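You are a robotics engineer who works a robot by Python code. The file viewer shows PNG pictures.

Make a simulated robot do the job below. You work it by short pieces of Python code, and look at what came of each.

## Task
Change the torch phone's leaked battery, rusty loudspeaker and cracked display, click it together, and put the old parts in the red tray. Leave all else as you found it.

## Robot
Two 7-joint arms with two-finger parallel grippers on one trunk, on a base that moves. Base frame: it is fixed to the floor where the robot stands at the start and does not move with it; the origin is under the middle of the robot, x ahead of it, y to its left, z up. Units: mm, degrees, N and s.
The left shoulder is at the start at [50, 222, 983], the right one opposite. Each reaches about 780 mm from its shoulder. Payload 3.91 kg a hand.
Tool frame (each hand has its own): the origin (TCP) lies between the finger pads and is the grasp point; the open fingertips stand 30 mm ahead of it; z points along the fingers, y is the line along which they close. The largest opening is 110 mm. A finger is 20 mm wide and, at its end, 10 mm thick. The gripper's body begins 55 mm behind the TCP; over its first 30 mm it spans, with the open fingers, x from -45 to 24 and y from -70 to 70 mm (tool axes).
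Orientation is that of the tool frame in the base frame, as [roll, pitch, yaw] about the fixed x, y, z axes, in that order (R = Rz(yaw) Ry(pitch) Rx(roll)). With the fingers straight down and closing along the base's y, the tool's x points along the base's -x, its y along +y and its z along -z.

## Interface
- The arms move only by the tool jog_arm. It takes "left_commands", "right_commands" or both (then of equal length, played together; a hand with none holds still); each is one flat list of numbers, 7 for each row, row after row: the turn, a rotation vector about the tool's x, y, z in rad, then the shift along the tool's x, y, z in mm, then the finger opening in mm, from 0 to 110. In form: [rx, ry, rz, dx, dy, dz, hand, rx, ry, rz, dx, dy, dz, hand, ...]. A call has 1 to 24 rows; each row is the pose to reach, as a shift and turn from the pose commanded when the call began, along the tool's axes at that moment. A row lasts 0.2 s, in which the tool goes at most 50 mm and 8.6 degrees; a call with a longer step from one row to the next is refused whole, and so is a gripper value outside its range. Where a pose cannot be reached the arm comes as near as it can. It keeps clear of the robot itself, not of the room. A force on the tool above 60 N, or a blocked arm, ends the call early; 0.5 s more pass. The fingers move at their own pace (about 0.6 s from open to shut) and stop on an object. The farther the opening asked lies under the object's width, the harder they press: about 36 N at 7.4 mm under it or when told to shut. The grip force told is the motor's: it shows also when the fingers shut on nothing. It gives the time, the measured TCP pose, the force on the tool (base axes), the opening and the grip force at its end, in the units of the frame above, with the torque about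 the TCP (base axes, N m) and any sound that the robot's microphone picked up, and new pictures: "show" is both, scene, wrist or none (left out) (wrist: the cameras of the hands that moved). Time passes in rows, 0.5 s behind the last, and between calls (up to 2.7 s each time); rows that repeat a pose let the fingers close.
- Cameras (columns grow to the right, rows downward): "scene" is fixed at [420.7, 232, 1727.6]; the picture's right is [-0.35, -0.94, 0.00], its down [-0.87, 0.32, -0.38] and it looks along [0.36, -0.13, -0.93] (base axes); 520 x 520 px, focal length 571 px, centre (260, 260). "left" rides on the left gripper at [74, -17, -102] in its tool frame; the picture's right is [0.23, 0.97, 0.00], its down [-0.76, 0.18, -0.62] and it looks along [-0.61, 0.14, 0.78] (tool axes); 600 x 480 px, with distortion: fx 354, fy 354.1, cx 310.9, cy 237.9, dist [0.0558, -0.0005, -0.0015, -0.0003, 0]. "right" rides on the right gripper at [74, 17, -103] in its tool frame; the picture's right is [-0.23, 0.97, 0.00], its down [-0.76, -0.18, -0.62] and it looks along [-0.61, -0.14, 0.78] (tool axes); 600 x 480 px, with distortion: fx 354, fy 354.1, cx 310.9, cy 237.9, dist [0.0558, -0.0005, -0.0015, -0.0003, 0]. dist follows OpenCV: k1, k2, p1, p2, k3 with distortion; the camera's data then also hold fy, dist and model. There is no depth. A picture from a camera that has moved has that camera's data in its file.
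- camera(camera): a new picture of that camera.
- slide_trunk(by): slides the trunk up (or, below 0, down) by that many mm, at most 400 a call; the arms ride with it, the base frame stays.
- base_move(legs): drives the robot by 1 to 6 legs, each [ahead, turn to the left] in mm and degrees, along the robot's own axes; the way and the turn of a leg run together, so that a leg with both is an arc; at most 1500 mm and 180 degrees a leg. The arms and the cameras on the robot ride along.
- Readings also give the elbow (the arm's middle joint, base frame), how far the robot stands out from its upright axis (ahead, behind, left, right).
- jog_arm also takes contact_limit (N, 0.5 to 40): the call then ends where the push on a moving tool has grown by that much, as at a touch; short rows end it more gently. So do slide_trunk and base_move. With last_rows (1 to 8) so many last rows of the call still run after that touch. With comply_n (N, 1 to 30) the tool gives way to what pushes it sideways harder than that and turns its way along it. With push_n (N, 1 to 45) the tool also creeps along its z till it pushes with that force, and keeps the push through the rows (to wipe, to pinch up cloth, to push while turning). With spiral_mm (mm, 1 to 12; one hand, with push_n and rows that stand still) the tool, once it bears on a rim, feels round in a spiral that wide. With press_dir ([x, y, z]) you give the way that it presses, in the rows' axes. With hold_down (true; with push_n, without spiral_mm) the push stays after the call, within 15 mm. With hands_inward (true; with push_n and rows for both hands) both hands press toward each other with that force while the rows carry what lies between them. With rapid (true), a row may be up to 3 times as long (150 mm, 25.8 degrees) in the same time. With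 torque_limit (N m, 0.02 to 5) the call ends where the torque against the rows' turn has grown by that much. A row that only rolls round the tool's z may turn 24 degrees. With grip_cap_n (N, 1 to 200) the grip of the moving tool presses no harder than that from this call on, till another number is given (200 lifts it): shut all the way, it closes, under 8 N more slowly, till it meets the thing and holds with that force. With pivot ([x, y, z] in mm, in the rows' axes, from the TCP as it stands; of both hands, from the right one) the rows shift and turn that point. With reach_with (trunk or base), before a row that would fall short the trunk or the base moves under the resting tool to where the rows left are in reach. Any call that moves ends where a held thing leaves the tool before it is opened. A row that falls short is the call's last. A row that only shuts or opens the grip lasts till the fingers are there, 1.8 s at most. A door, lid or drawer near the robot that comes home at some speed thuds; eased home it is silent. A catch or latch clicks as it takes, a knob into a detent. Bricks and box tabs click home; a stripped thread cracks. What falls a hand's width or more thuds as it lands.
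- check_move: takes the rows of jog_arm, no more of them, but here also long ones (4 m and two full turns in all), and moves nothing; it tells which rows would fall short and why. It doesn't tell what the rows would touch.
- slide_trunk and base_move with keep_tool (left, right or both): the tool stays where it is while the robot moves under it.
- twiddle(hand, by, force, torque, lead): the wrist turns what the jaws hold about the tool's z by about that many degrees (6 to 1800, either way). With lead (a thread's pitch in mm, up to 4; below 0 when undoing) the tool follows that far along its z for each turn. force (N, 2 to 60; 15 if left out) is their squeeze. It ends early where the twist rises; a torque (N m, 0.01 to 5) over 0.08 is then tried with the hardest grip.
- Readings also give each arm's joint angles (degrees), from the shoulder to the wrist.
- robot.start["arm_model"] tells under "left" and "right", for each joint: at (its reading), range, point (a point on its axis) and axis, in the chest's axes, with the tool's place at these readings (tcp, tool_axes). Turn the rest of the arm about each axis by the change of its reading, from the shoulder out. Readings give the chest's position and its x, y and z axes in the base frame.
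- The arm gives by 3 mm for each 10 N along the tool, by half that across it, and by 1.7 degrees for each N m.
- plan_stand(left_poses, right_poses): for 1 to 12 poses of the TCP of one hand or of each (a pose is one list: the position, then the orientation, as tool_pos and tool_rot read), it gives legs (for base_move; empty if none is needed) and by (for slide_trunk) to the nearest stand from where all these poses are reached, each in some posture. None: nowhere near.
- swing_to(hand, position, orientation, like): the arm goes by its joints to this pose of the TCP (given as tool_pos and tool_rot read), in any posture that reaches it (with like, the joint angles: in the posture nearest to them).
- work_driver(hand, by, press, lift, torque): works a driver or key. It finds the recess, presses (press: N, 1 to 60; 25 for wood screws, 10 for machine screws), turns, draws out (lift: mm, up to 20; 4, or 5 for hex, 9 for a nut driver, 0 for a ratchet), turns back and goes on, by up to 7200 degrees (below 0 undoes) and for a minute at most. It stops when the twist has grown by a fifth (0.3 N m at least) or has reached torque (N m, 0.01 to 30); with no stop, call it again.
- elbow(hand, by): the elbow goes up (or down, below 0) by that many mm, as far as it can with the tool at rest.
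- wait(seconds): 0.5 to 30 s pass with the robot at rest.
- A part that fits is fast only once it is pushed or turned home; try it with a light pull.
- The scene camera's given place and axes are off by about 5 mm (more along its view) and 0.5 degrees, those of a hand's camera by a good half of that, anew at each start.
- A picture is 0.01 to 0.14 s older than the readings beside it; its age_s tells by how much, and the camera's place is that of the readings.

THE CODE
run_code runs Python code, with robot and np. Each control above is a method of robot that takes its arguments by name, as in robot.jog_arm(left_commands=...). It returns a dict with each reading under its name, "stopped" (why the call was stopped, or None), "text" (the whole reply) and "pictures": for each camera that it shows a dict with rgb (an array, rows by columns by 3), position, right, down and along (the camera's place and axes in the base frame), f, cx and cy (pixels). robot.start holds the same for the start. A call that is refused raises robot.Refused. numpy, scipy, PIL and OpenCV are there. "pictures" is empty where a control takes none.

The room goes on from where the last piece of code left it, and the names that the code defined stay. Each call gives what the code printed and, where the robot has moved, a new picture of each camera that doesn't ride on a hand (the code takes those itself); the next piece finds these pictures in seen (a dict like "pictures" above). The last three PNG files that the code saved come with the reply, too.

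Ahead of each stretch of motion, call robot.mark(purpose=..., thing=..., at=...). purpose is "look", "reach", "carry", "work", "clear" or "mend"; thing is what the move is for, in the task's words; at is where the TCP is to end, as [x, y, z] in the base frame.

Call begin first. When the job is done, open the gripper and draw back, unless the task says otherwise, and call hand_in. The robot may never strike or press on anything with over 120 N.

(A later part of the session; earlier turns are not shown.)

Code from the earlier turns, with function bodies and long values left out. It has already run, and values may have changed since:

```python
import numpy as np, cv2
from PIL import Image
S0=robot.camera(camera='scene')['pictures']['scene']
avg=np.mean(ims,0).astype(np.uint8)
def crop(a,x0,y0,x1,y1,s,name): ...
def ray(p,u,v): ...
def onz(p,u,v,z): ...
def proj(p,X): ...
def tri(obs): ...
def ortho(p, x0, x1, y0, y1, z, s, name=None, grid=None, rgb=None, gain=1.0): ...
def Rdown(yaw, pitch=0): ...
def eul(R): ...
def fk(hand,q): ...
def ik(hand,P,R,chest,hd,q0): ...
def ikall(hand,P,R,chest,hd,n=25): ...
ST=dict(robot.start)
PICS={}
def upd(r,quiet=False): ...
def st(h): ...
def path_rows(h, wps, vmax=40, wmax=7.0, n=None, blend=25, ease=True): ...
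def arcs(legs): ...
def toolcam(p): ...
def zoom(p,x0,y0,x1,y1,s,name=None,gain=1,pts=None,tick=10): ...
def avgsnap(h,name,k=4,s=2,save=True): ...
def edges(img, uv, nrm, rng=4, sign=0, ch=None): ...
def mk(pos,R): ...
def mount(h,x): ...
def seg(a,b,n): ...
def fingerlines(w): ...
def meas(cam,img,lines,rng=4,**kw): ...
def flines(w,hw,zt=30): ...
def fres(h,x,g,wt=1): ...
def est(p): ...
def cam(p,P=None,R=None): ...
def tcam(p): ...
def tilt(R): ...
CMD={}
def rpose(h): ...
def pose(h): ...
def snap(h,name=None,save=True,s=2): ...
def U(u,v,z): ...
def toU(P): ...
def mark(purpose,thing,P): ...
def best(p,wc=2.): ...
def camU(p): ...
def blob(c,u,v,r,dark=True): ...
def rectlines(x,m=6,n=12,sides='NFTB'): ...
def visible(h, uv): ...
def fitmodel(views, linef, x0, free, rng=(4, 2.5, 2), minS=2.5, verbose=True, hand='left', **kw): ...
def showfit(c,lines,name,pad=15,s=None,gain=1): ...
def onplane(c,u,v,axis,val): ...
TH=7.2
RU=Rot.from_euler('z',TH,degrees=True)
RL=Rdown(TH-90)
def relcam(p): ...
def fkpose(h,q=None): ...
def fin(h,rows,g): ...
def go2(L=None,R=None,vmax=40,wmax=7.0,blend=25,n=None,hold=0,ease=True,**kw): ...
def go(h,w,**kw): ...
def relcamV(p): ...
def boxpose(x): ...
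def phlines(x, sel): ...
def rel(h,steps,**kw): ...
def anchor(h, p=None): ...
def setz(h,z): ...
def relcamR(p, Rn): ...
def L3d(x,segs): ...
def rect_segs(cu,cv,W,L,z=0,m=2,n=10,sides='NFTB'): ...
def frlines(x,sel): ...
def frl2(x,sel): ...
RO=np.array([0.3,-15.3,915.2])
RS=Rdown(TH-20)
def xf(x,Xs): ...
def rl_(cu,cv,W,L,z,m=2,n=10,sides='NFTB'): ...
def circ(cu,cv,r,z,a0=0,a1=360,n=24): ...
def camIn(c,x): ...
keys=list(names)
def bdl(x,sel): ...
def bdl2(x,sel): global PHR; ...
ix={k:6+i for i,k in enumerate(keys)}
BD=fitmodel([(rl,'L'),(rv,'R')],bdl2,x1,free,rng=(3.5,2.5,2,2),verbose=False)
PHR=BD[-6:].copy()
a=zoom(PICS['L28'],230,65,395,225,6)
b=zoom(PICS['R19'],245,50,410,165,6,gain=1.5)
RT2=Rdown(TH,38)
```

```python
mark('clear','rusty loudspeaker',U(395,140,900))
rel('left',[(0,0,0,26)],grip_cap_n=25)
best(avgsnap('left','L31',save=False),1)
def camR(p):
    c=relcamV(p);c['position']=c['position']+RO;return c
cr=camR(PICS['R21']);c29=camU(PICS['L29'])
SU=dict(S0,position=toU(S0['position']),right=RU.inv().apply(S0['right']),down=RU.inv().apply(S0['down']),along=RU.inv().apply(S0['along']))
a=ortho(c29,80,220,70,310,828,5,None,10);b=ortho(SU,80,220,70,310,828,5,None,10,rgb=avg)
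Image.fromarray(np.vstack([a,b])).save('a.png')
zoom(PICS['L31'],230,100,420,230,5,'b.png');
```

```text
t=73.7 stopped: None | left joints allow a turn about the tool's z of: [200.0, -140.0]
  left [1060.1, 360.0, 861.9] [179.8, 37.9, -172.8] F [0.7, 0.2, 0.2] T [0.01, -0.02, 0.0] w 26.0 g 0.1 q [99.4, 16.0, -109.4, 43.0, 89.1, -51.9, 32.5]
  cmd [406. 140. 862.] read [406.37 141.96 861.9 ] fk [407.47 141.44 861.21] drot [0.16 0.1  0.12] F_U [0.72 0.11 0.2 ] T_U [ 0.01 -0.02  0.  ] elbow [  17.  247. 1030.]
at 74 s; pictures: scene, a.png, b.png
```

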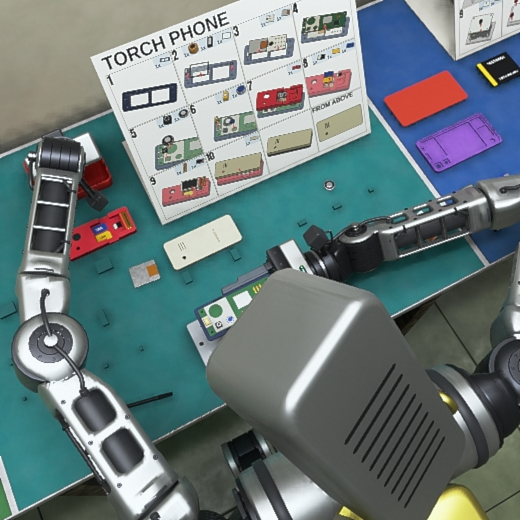

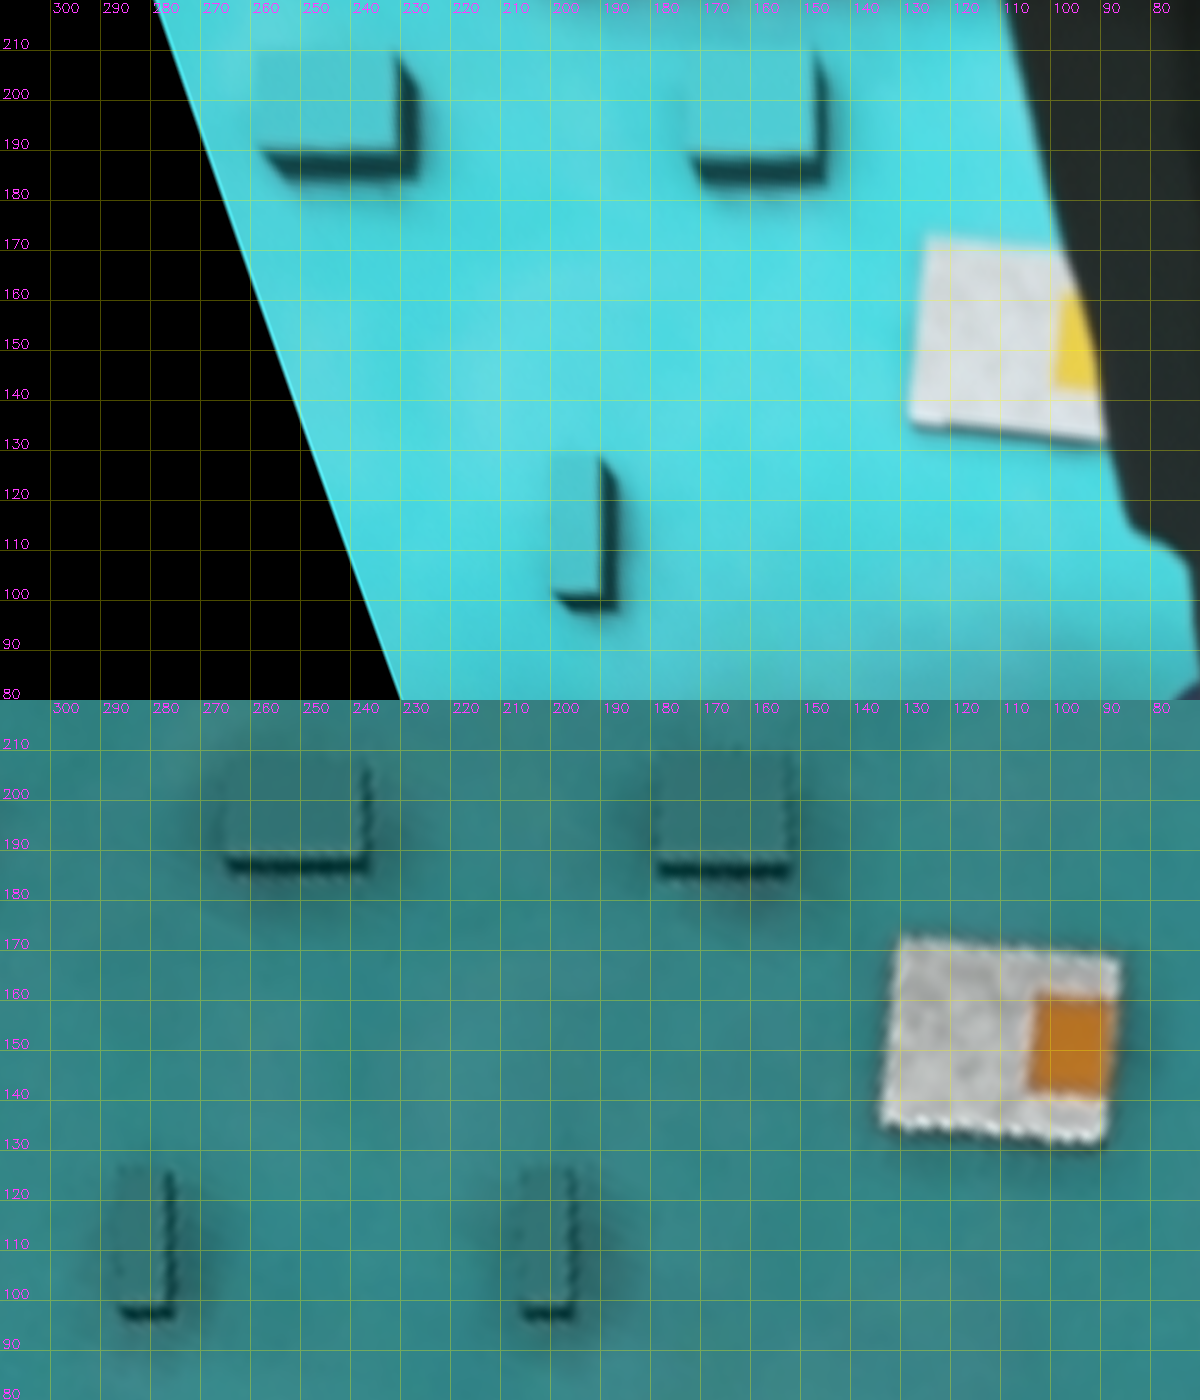

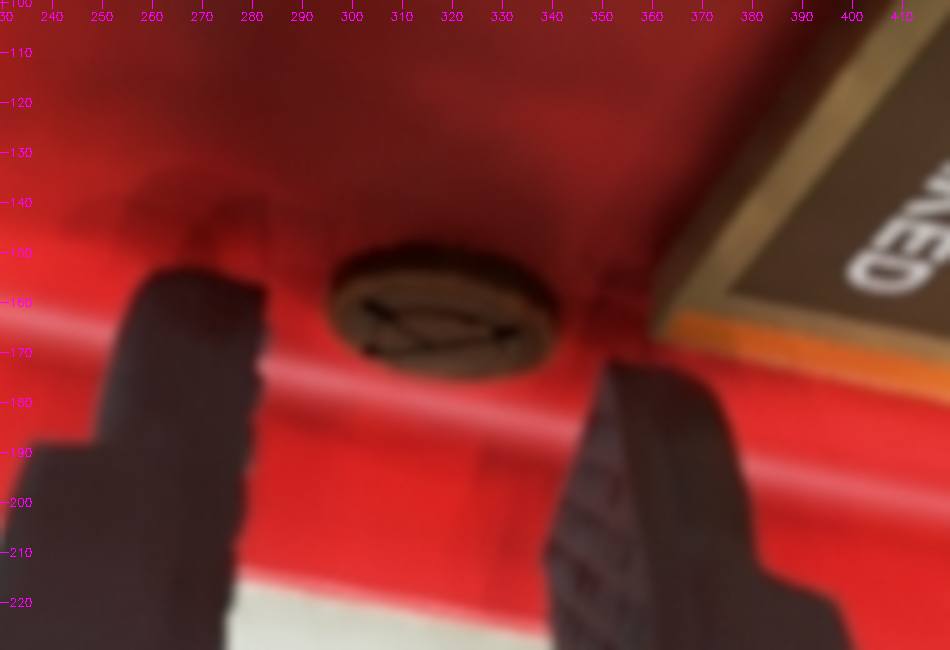

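```python
PO=np.array([0.8,2.0,923.1])
mark('reach','main board',U(0.8,28,957.5))
go('left',[(U(400,141,905),RT2,26),(U(330,150,950),Rdown(TH-8,30),32),(U(150,120,998),Rdown(TH-50,12),48),(U(4,31,995),RL,51),(U(0.8,28,980),RL,51),(U(0.8,28,958),RL,51)],vmax=42,blend=16,hold=2)
best(avgsnap('left','L32'),1);best(avgsnap('right','R22'),1)
def bdl3(x,sel):
    d={k:BD[ix[k]] for k in keys};L=[]
    L+=rl_(d['su'],d['sv'],d['sW'],d['sL'],d['sz'],2,8)
    if 'c' in sel: L+=rl_(d['cu'],d['cv'],d['cW'],d['cL'],d['bz'],1.5,8)
    W,v1,z=d['bW']/2,d['bL']/2,d['bz'];hW,h0,h1,hz=d['hW']/2,d['hv']-d['hL']/2,d['hv']+d['hL']/2,d['hz']
    L+=[seg([-W+3,v1,z],[-9,v1,z],5),seg([9,v1,z],[W-3,v1,z],5),seg([-hW+2,h0,hz],[hW-2,h0,hz],12),seg([-W,49,z],[-W,v1-2,z],3),seg([W,49,z],[W,v1-2,z],3),circ(d['vu'],d['vv'],d['vr'],d['vz'],0,345,16)]
    if 'e' in sel: L+=[seg([-W,-50,z],[-W,-10,z],10),seg([W,-50,z],[W,-15,z],10)]
    return xf(x[:6],L)
rl=relcamR(PICS['L32'],RL)
x=fitmodel([(rl,'')],bdl3,[0,-26,-35,0,0,0],[0,1,2],rng=(7,4,2));x=fitmodel([(rl,'')],bdl3,x,[0,1,2,3,4,5],rng=(3,2))
showfit(rl,bdl3(x,'ce'),'a.png');
```

```text
t=78.0 stopped: None | left joints allow a turn about the tool's z of: [170.0, -210.0]
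  left [672.4, 196.6, 958.3] [179.8, 0.0, 97.4] F [0.7, 0.5, 0.6] T [-0.01, -0.01, -0.01] w 50.8 g 0.1 q [123.4, 30.1, -92.3, 114.9, 122.1, -91.2, -5.1]
  cmd [  0.8  28.  958. ] read [  1.25  28.44 958.3 ] fk [  0.61  30.89 959.52] drot [ 0.  -0.2  0.2] F_U [0.76 0.41 0.6 ] T_U [-0.01 -0.01 -0.01] elbow [ -40.  313. 1131.]
fit [ -0.43 -28.2  -35.3    0.     0.     0.  ] n [[8, 8, 8, 8, 5, 5, 12, 3, 3, 13]] med 0.16 rms 0.26
fit [ -0.41 -28.3  -35.42  -0.19   0.19   0.09] n [[8, 8, 8, 8, 5, 5, 12, 3, 3, 13]] med 0.12 rms 0.24
at 78 s; pictures: scene, L32.png, R22.png, a.png
```

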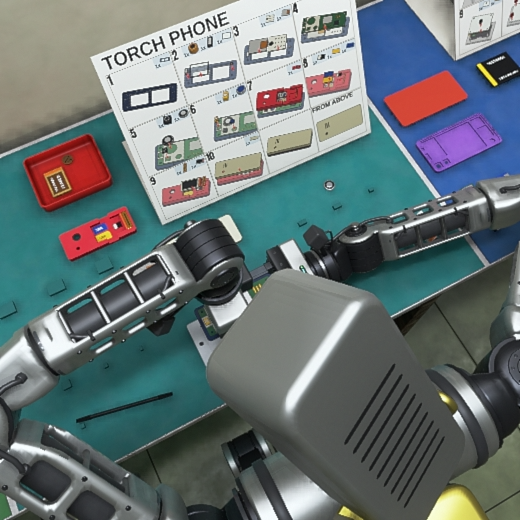

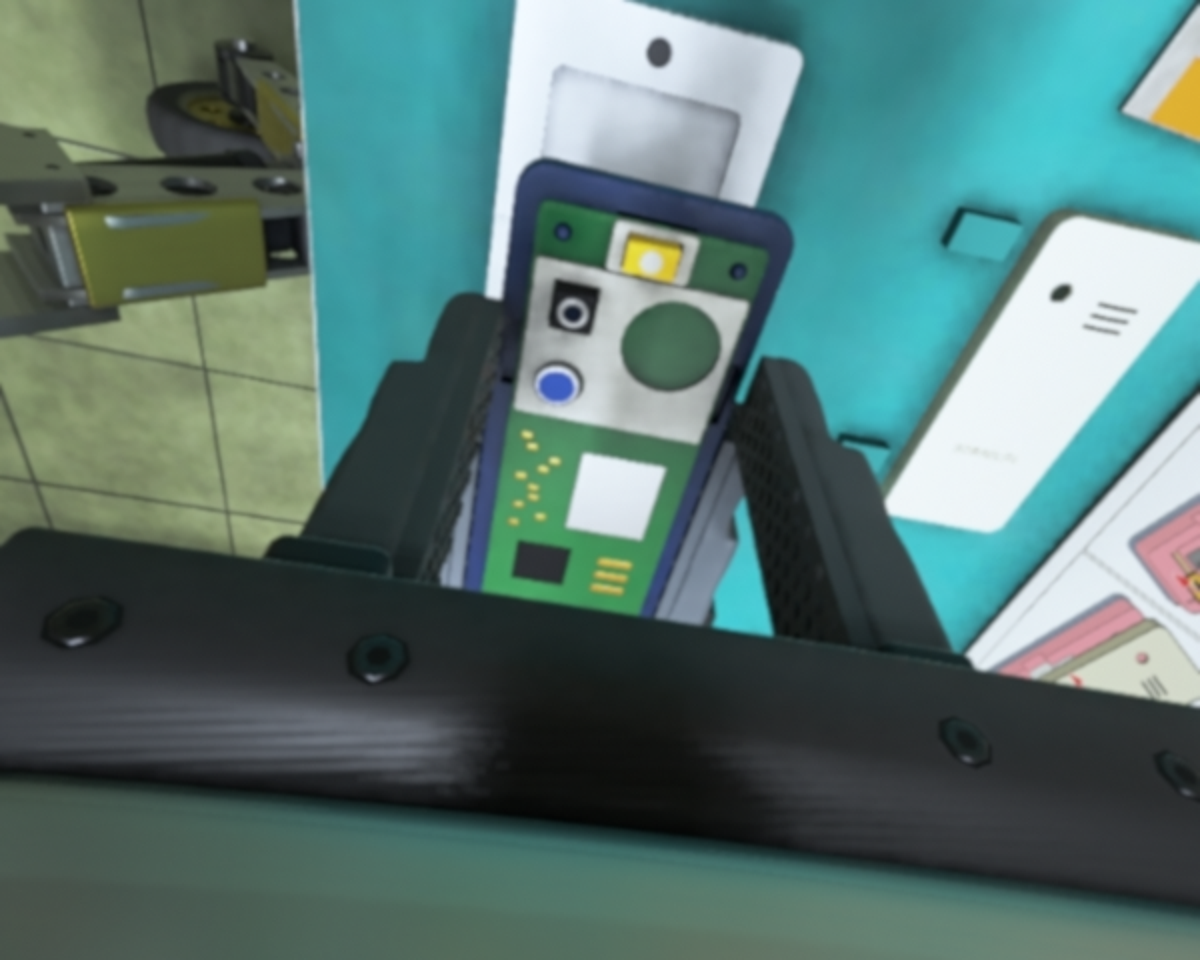

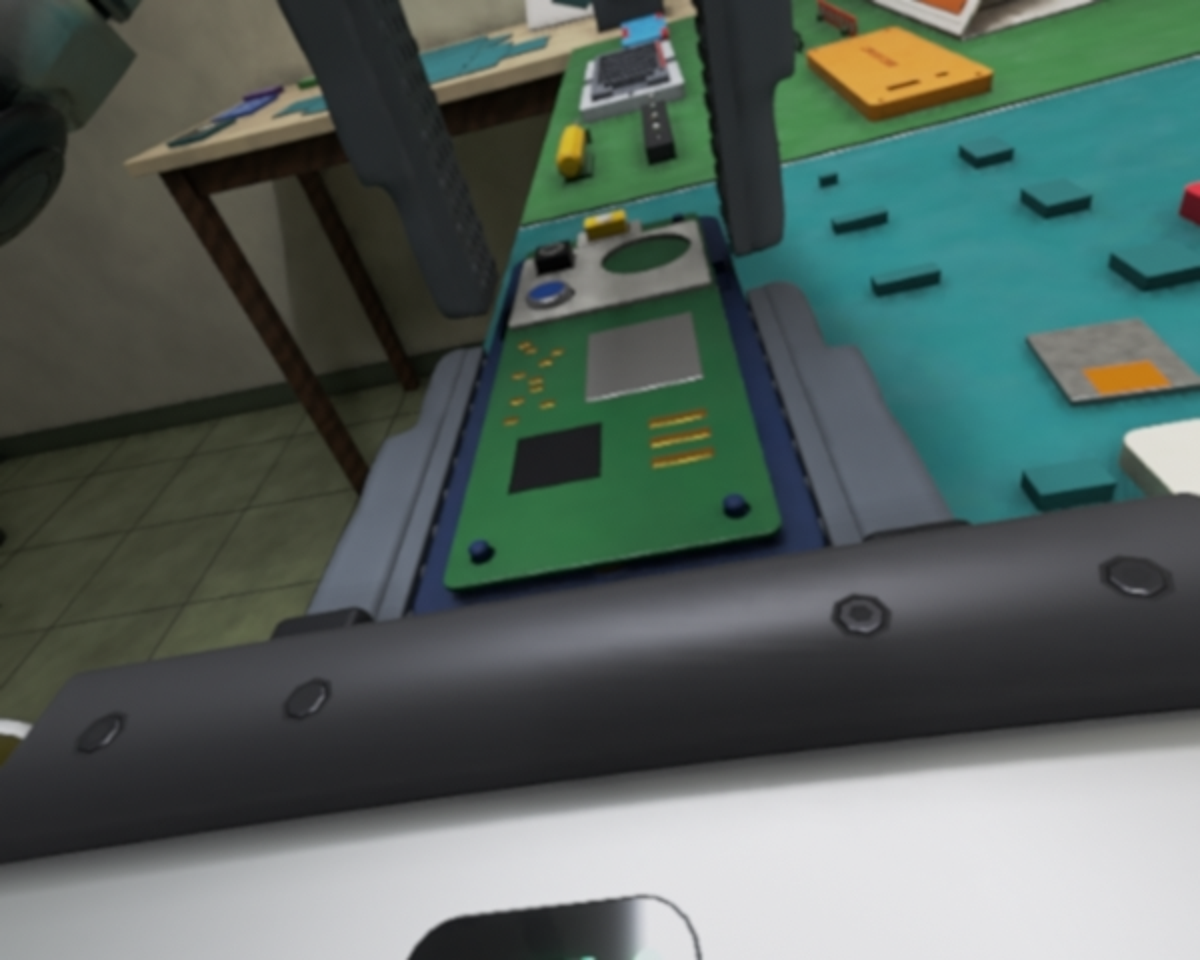

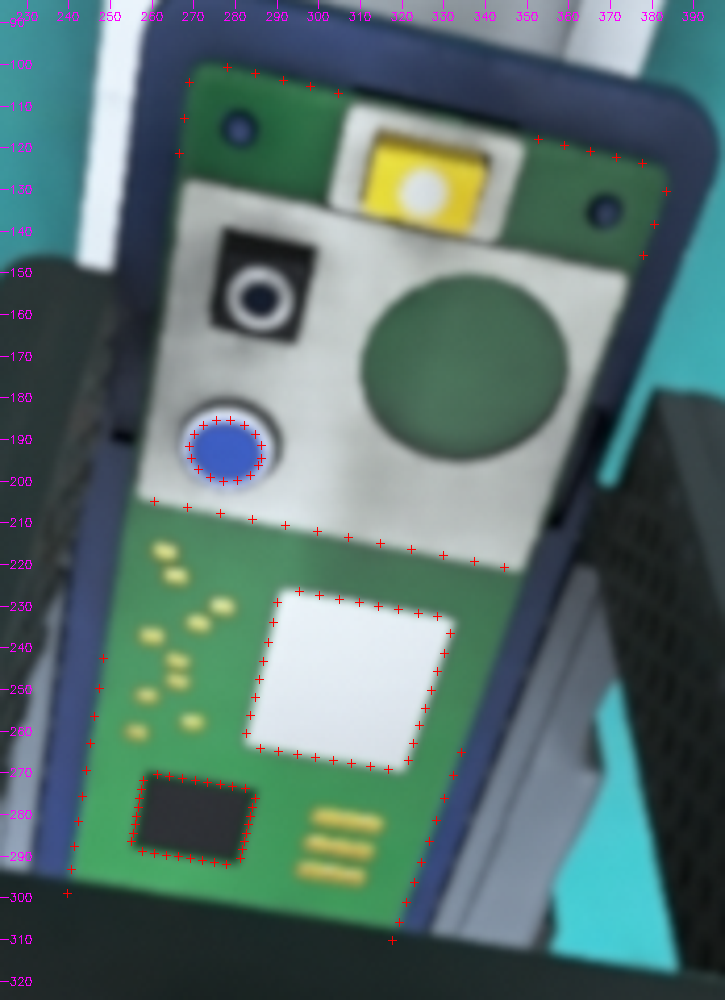

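```python
mark('reach','main board',U(0.4,27,953.8))
rel('left',[(-.2,-.5,-2.5,50),(-.4,-1,-4.2,49),(-.4,-1,-4.2,48),(-.4,-1,-4.2,0),(-.4,-1,-4.2,0)],grip_cap_n=20);st('right')
best(avgsnap('left','L33',save=False),1);best(avgsnap('right','R23',save=False),1)
rl=relcamR(PICS['L33'],RL)
x=fitmodel([(rl,'')],bdl3,[0,-25.5,-31,0,0,0],[0,1,2],rng=(7,4,2));x=fitmodel([(rl,'')],bdl3,x,[0,1,2,3,4,5],rng=(3,2));BDGRIP=x.copy()
assert 42<ST['left_gripper_width']<44.5 and abs(ST['left_contact_force'][2])<4
BDCMD=CMD['left']
mark('work','main board',U(0.4,27,966))
r=rel('left',[(0,0,z,0) for z in (1,2.5,4,5.5,7,9,12)],contact_limit=18);st('right')
best(avgsnap('left','L34'),1);best(avgsnap('right','R24'),1)
rl=relcamR(PICS['L34'],RL);x=fitmodel([(rl,'')],bdl3,x,[0,1,2,3,4,5],rng=(3,2))
```

```text
t=79.7 stopped: None | left joints allow a turn about the tool's z of: [170.0, -210.0]
  left [671.5, 196.1, 953.5] [179.8, 0.0, 97.4] F [-0.1, 0.4, -0.3] T [0.0, 0.02, 0.02] w 42.8 g 21.3 q [122.8, 29.8, -92.5, 115.2, 121.5, -90.5, -4.6]
  cmd [  0.4  27.  953.8] read [  0.29  28.06 953.5 ] fk [  0.91  28.54 954.55] drot [ 0.  -0.2  0.2] F_U [-0.05  0.41 -0.3 ] T_U [0.   0.02 0.02] elbow [ -41.  315. 1130.]
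  right [676.9, 152.7, 914.7] [164.7, -90.0, 112.5] F [-0.8, 0.2, -1.2] T [-0.02, -0.01, -0.02] w 53.5 g 36.3 q [84.4, 51.2, -100.1, 129.8, 27.8, 13.6, -130.7]
fit [ -0.15 -26.12 -30.32   0.     0.     0.  ] n [[8, 8, 8, 8, 5, 5, 12, 3, 3, 13]] med 0.15 rms 0.48
fit [ -0.15 -26.23 -30.44  -0.22   0.48  -0.17] n [[8, 8, 8, 8, 5, 5, 12, 3, 3, 14]] med 0.13 rms 0.49
t=81.5 stopped: None | left joints allow a turn about the tool's z of: [170.0, -210.0]
  left [670.9, 196.1, 966.0] [179.8, 0.0, 97.4] F [0.2, -0.2, -0.1] T [0.0, 0.03, 0.04] w 42.8 g 21.0 q [123.7, 29.6, -91.4, 113.8, 122.8, -92.2, -5.1]
  cmd [  0.4  27.  965.8] read [ -0.3   28.13 966.  ] fk [  0.89  28.86 966.93] drot [ 0.  -0.2  0.2] F_U [ 0.17 -0.22 -0.1 ] T_U [0.   0.03 0.04] elbow [ -44.  312. 1130.]
  right [676.8, 152.7, 914.7] [3.0, -89.8, -85.8] F [0.6, -0.5, -0.8] T [-0.05, -0.01, 0.0] w 53.5 g 36.4 q [84.4, 51.2, -100.1, 129.8, 27.8, 13.7, -130.7]
fit [ -0.21 -25.98 -30.15  -0.44   0.61  -0.15] n [[8, 8, 8, 8, 5, 5, 12, 3, 3, 14]] med 0.17 rms 0.56
at 82 s; pictures: scene, L34.png, R24.png
```

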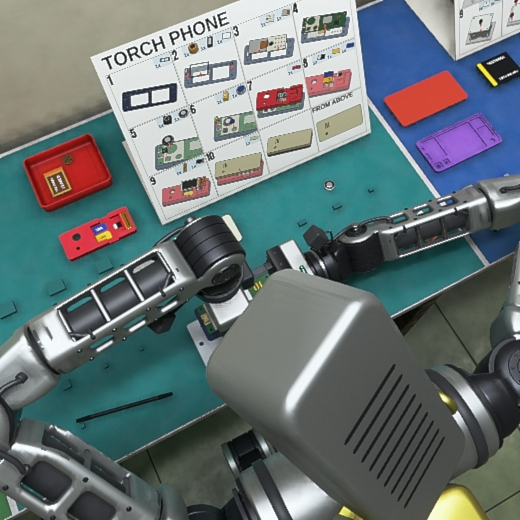

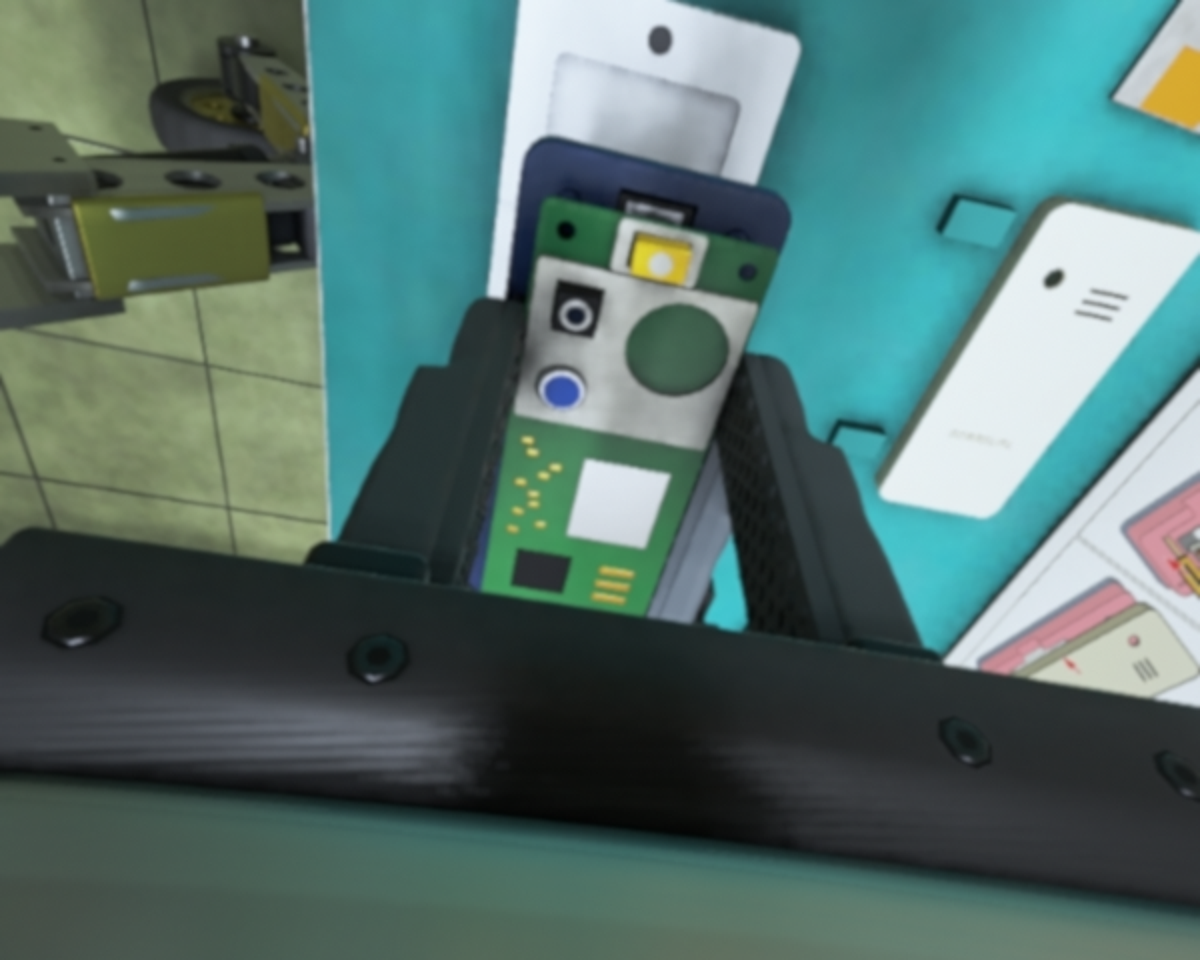

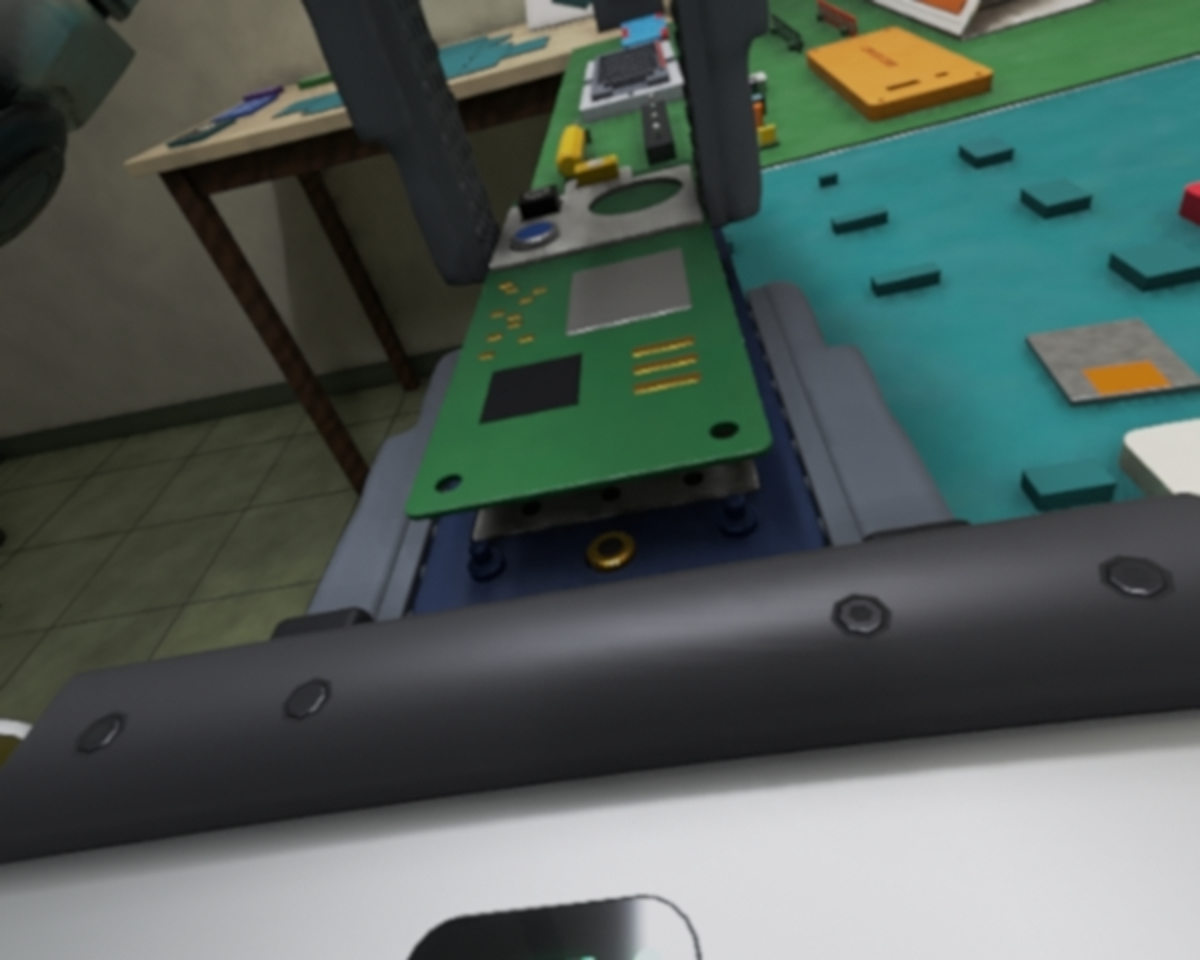

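```python
mark('carry','main board',U(114.5,261,856.5))
go('left',[(U(0.4,27,984),RL,0),(U(60,140,975),RL,0),(U(112,255,910),RL,0),(U(114.5,261,885),RL,0),(U(114.5,261,864),RL,0)],vmax=28,blend=16)
best(avgsnap('left','L35',save=False),1);best(avgsnap('right','R25'),1)
r=rel('left',[(0,0,-z,0) for z in (2,4,5.5,6.5,7.5,8.5,9.5,10.5,11)],contact_limit=2.5)
P,R=anchor('left');best(avgsnap('left','L36'),0.01)
rl=relcamR(PICS['L36'],RL);x=fitmodel([(rl,'')],bdl3,x,[0,1,2,3,4,5],rng=(3,2))
```

```text
t=84.8 stopped: None | left joints allow a turn about the tool's z of: [120.0, -220.0]
  left [757.9, 440.5, 863.8] [179.8, -0.1, 97.4] F [-0.2, 0.3, -0.5] T [0.01, 0.0, 0.0] w 42.8 g 21.4 q [107.8, 61.5, -100.0, 103.1, 99.3, -93.5, -48.4]
  cmd [114.5 261.  864. ] read [116.64 259.7  863.8 ] fk [116.27 260.04 864.89] drot [ 0.1 -0.2  0.2] F_U [-0.16  0.32 -0.5 ] T_U [ 0.01 -0.    0.  ] elbow [-112.  438. 1032.]
t=86.5 stopped: stopped in row 6 (left hand): the force on the tool changed by as much as was asked; the commanded pose now lies on the row's line, as far along as the tool got | left joints allow a turn about the tool's z of: [120.0, -220.0] ; stopped in row 6 (left hand): the force on the tool changed by as much as was asked; the commanded pose now lies on the row's line, as far along as the tool got
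  left [756.7, 442.1, 857.7] [179.9, 0.1, 97.3] F [0.3, 0.1, 0.2] T [0.02, 0.02, 0.02] w 42.8 g 20.3 q [109.8, 61.5, -102.9, 103.2, 100.0, -92.2, -48.7]
  cmd [114.5 261.  853. ] read [115.65 261.44 857.7 ] fk [115.28 260.19 858.15] drot [-0.1 -0.1  0.1] F_U [0.31 0.06 0.2 ] T_U [0.02 0.02 0.02] elbow [-114.  436. 1032.]
  !! stopped: chain uncertain
  anchor [115.65 261.44 857.7 ] [115.56 260.82 859.55] [115.28 260.19 858.15] old [114.5 261.  853. ]
fit [ -0.12 -26.46 -30.64  -0.43   0.23  -0.2 ] n [[8, 8, 8, 8, 5, 5, 12, 3, 3, 13]] med 0.14 rms 0.51
at 87 s; pictures: scene, R25.png, L36.png
```

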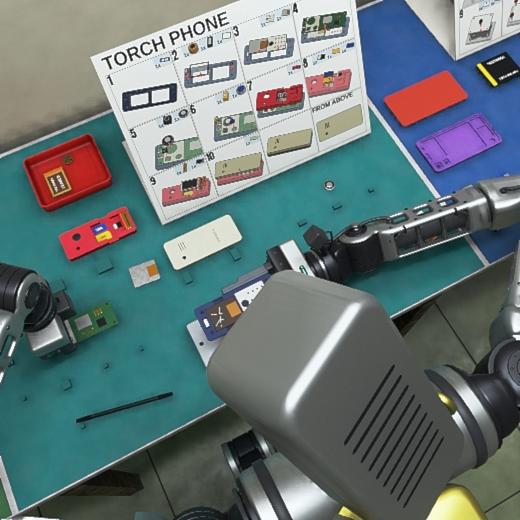

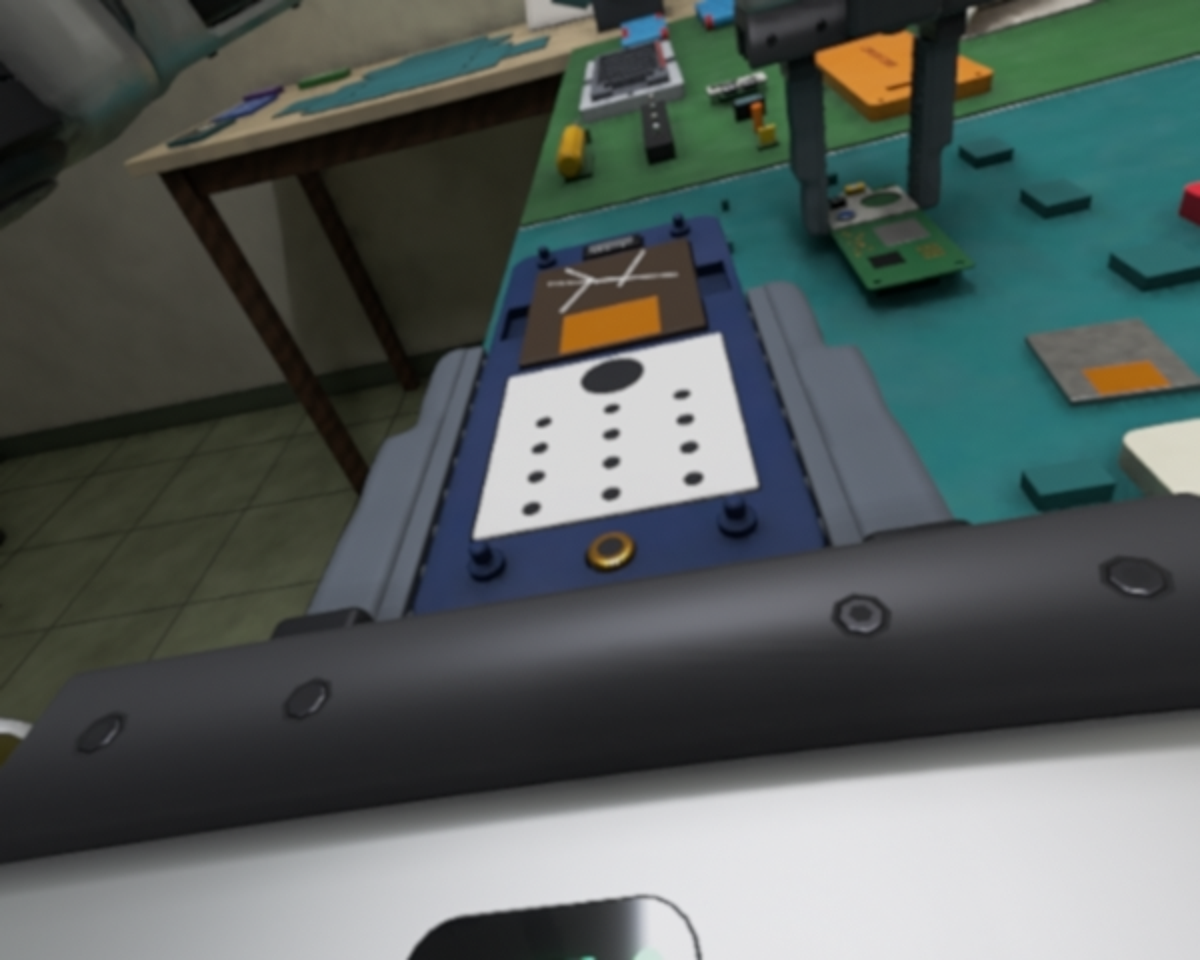

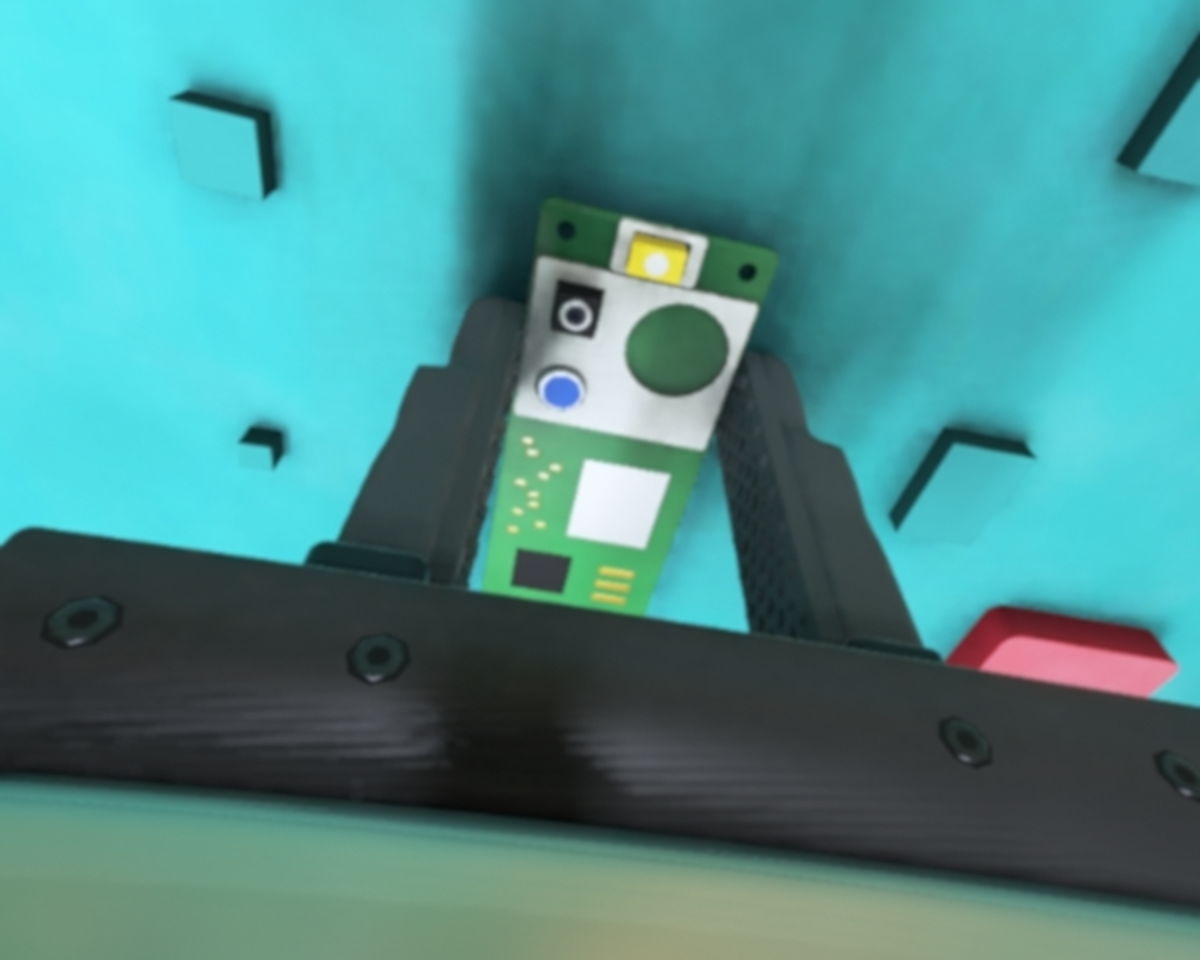

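```python
setz('left',858.2);BDPUT=CMD['left']
mark('clear','main board',U(114.5,261,885))
rel('left',[(0,0,0,51)])
best(avgsnap('left','L37',save=False),1)
rl=relcamR(PICS['L37'],RL);x=fitmodel([(rl,'')],bdl3,x,[0,1,2,3,4,5],rng=(3,2))
cr=camIn(relcamV(PICS['R25']),PHR)
zoom(cr,240,100,380,200,9,'a.png',gain=1.7)
ortho(cr,-35,35,-70,70,0.5,11,'b.png',10,gain=1.5);
```

```text
t=87.1 stopped: None | left joints allow a turn about the tool's z of: [120.0, -220.0]
  left [756.6, 442.2, 857.7] [179.9, 0.0, 97.3] F [0.7, -0.5, -0.1] T [0.01, 0.03, -0.02] w 51.0 g 0.0 q [109.8, 61.5, -102.9, 103.2, 100.0, -92.2, -48.7]
  cmd [114.5 261.  858.2] read [115.57 261.55 857.7 ] fk [115.38 260.18 858.25] drot [ 0.  -0.1  0.1] F_U [ 0.63 -0.58 -0.1 ] T_U [ 0.01  0.03 -0.02] elbow [-114.  436. 1032.]
fit [ -0.11 -26.44 -30.66  -0.35   0.6   -0.21] n [[8, 8, 8, 8, 5, 5, 12, 3, 3, 13]] med 0.16 rms 0.54
at 87 s; pictures: scene, a.png, b.png
```

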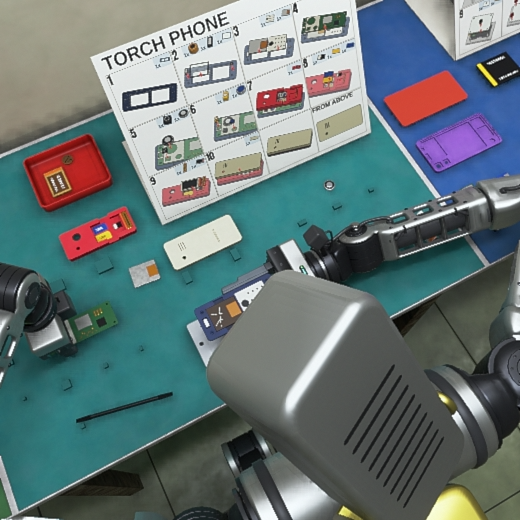

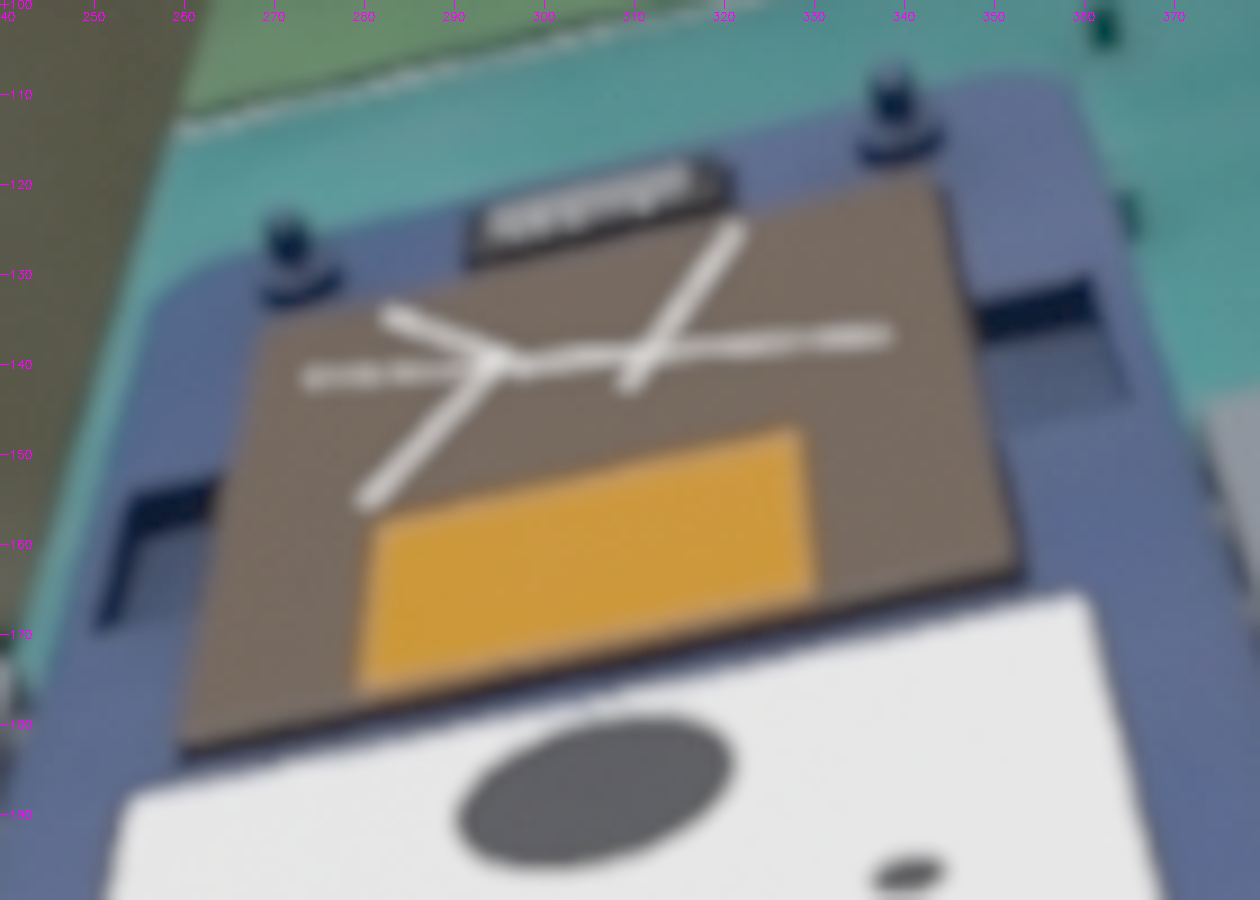

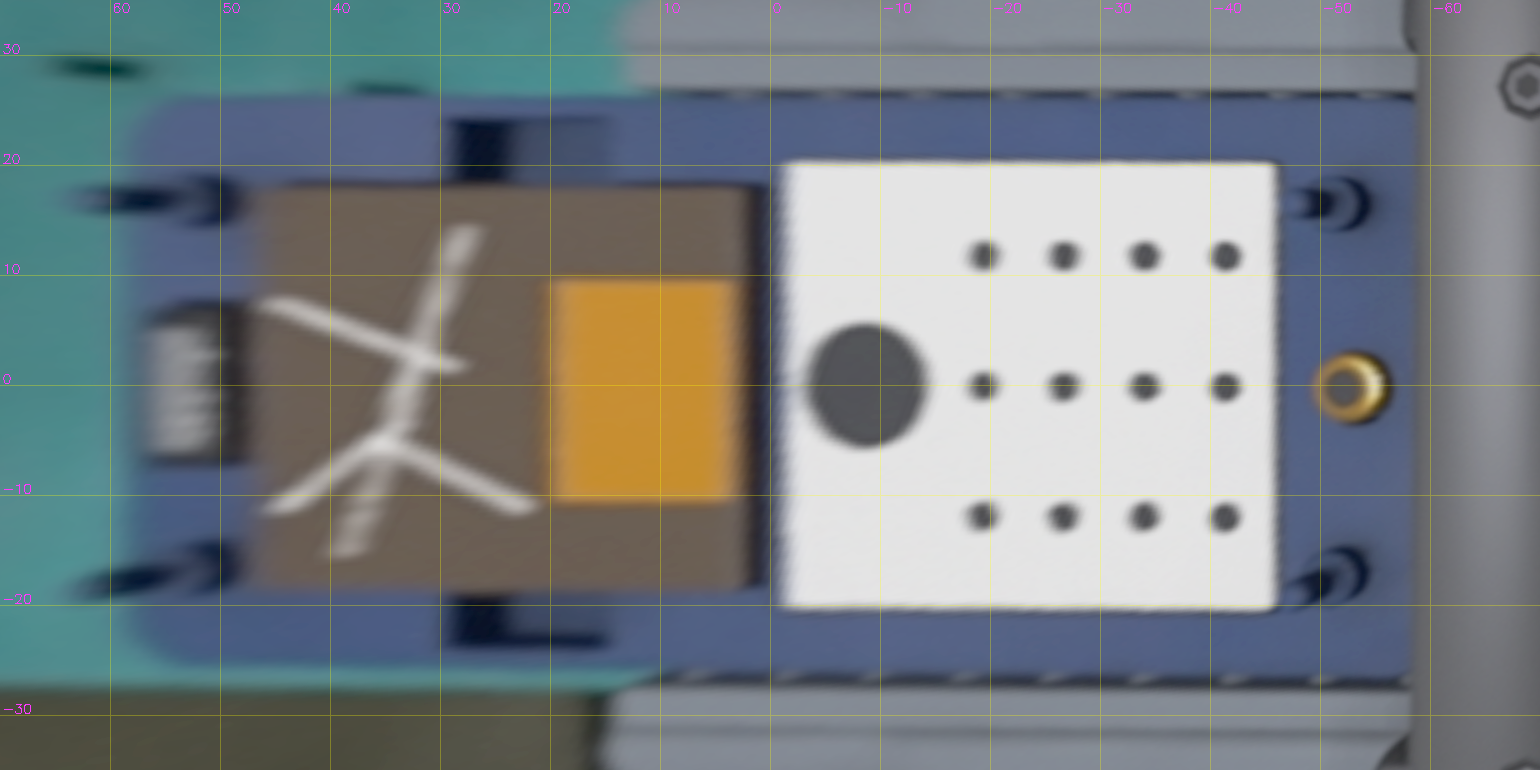

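```python
mark('reach','cracked display',U(0.6,28,956.5))
go('left',[(U(114.5,261,890),RL,51),(U(85,190,960),RL,48),(U(10,45,990),RL,43),(U(0.6,28,978),RL,43),(U(0.6,28,957),RL,43)],vmax=36,blend=16,hold=3)
best(avgsnap('left','L38'),1);best(avgsnap('right','R26',save=False),1)
rl=relcamR(PICS['L38'],RL)
ortho(camIn(rl,[0,-27,-34,0,0,0]),-35,35,-70,70,0.5,11,'b.png',10,gain=1.3);
```

```text
t=90.2 stopped: None | left joints allow a turn about the tool's z of: [170.0, -210.0]
  left [672.9, 196.5, 958.1] [180.0, 0.4, 97.5] F [0.3, -0.9, 0.6] T [0.01, 0.01, -0.01] w 43.3 g 0.1 q [123.1, 30.2, -92.0, 114.7, 122.0, -91.1, -5.0]
  cmd [  0.6  28.  957. ] read [  1.73  28.28 958.1 ] fk [  0.89  29.17 957.82] drot [-0.4 -0.   0.3] F_U [ 0.18 -0.93  0.6 ] T_U [ 0.01  0.01 -0.01] elbow [ -41.  314. 1131.]
at 90 s; pictures: scene, L38.png, b.png
```

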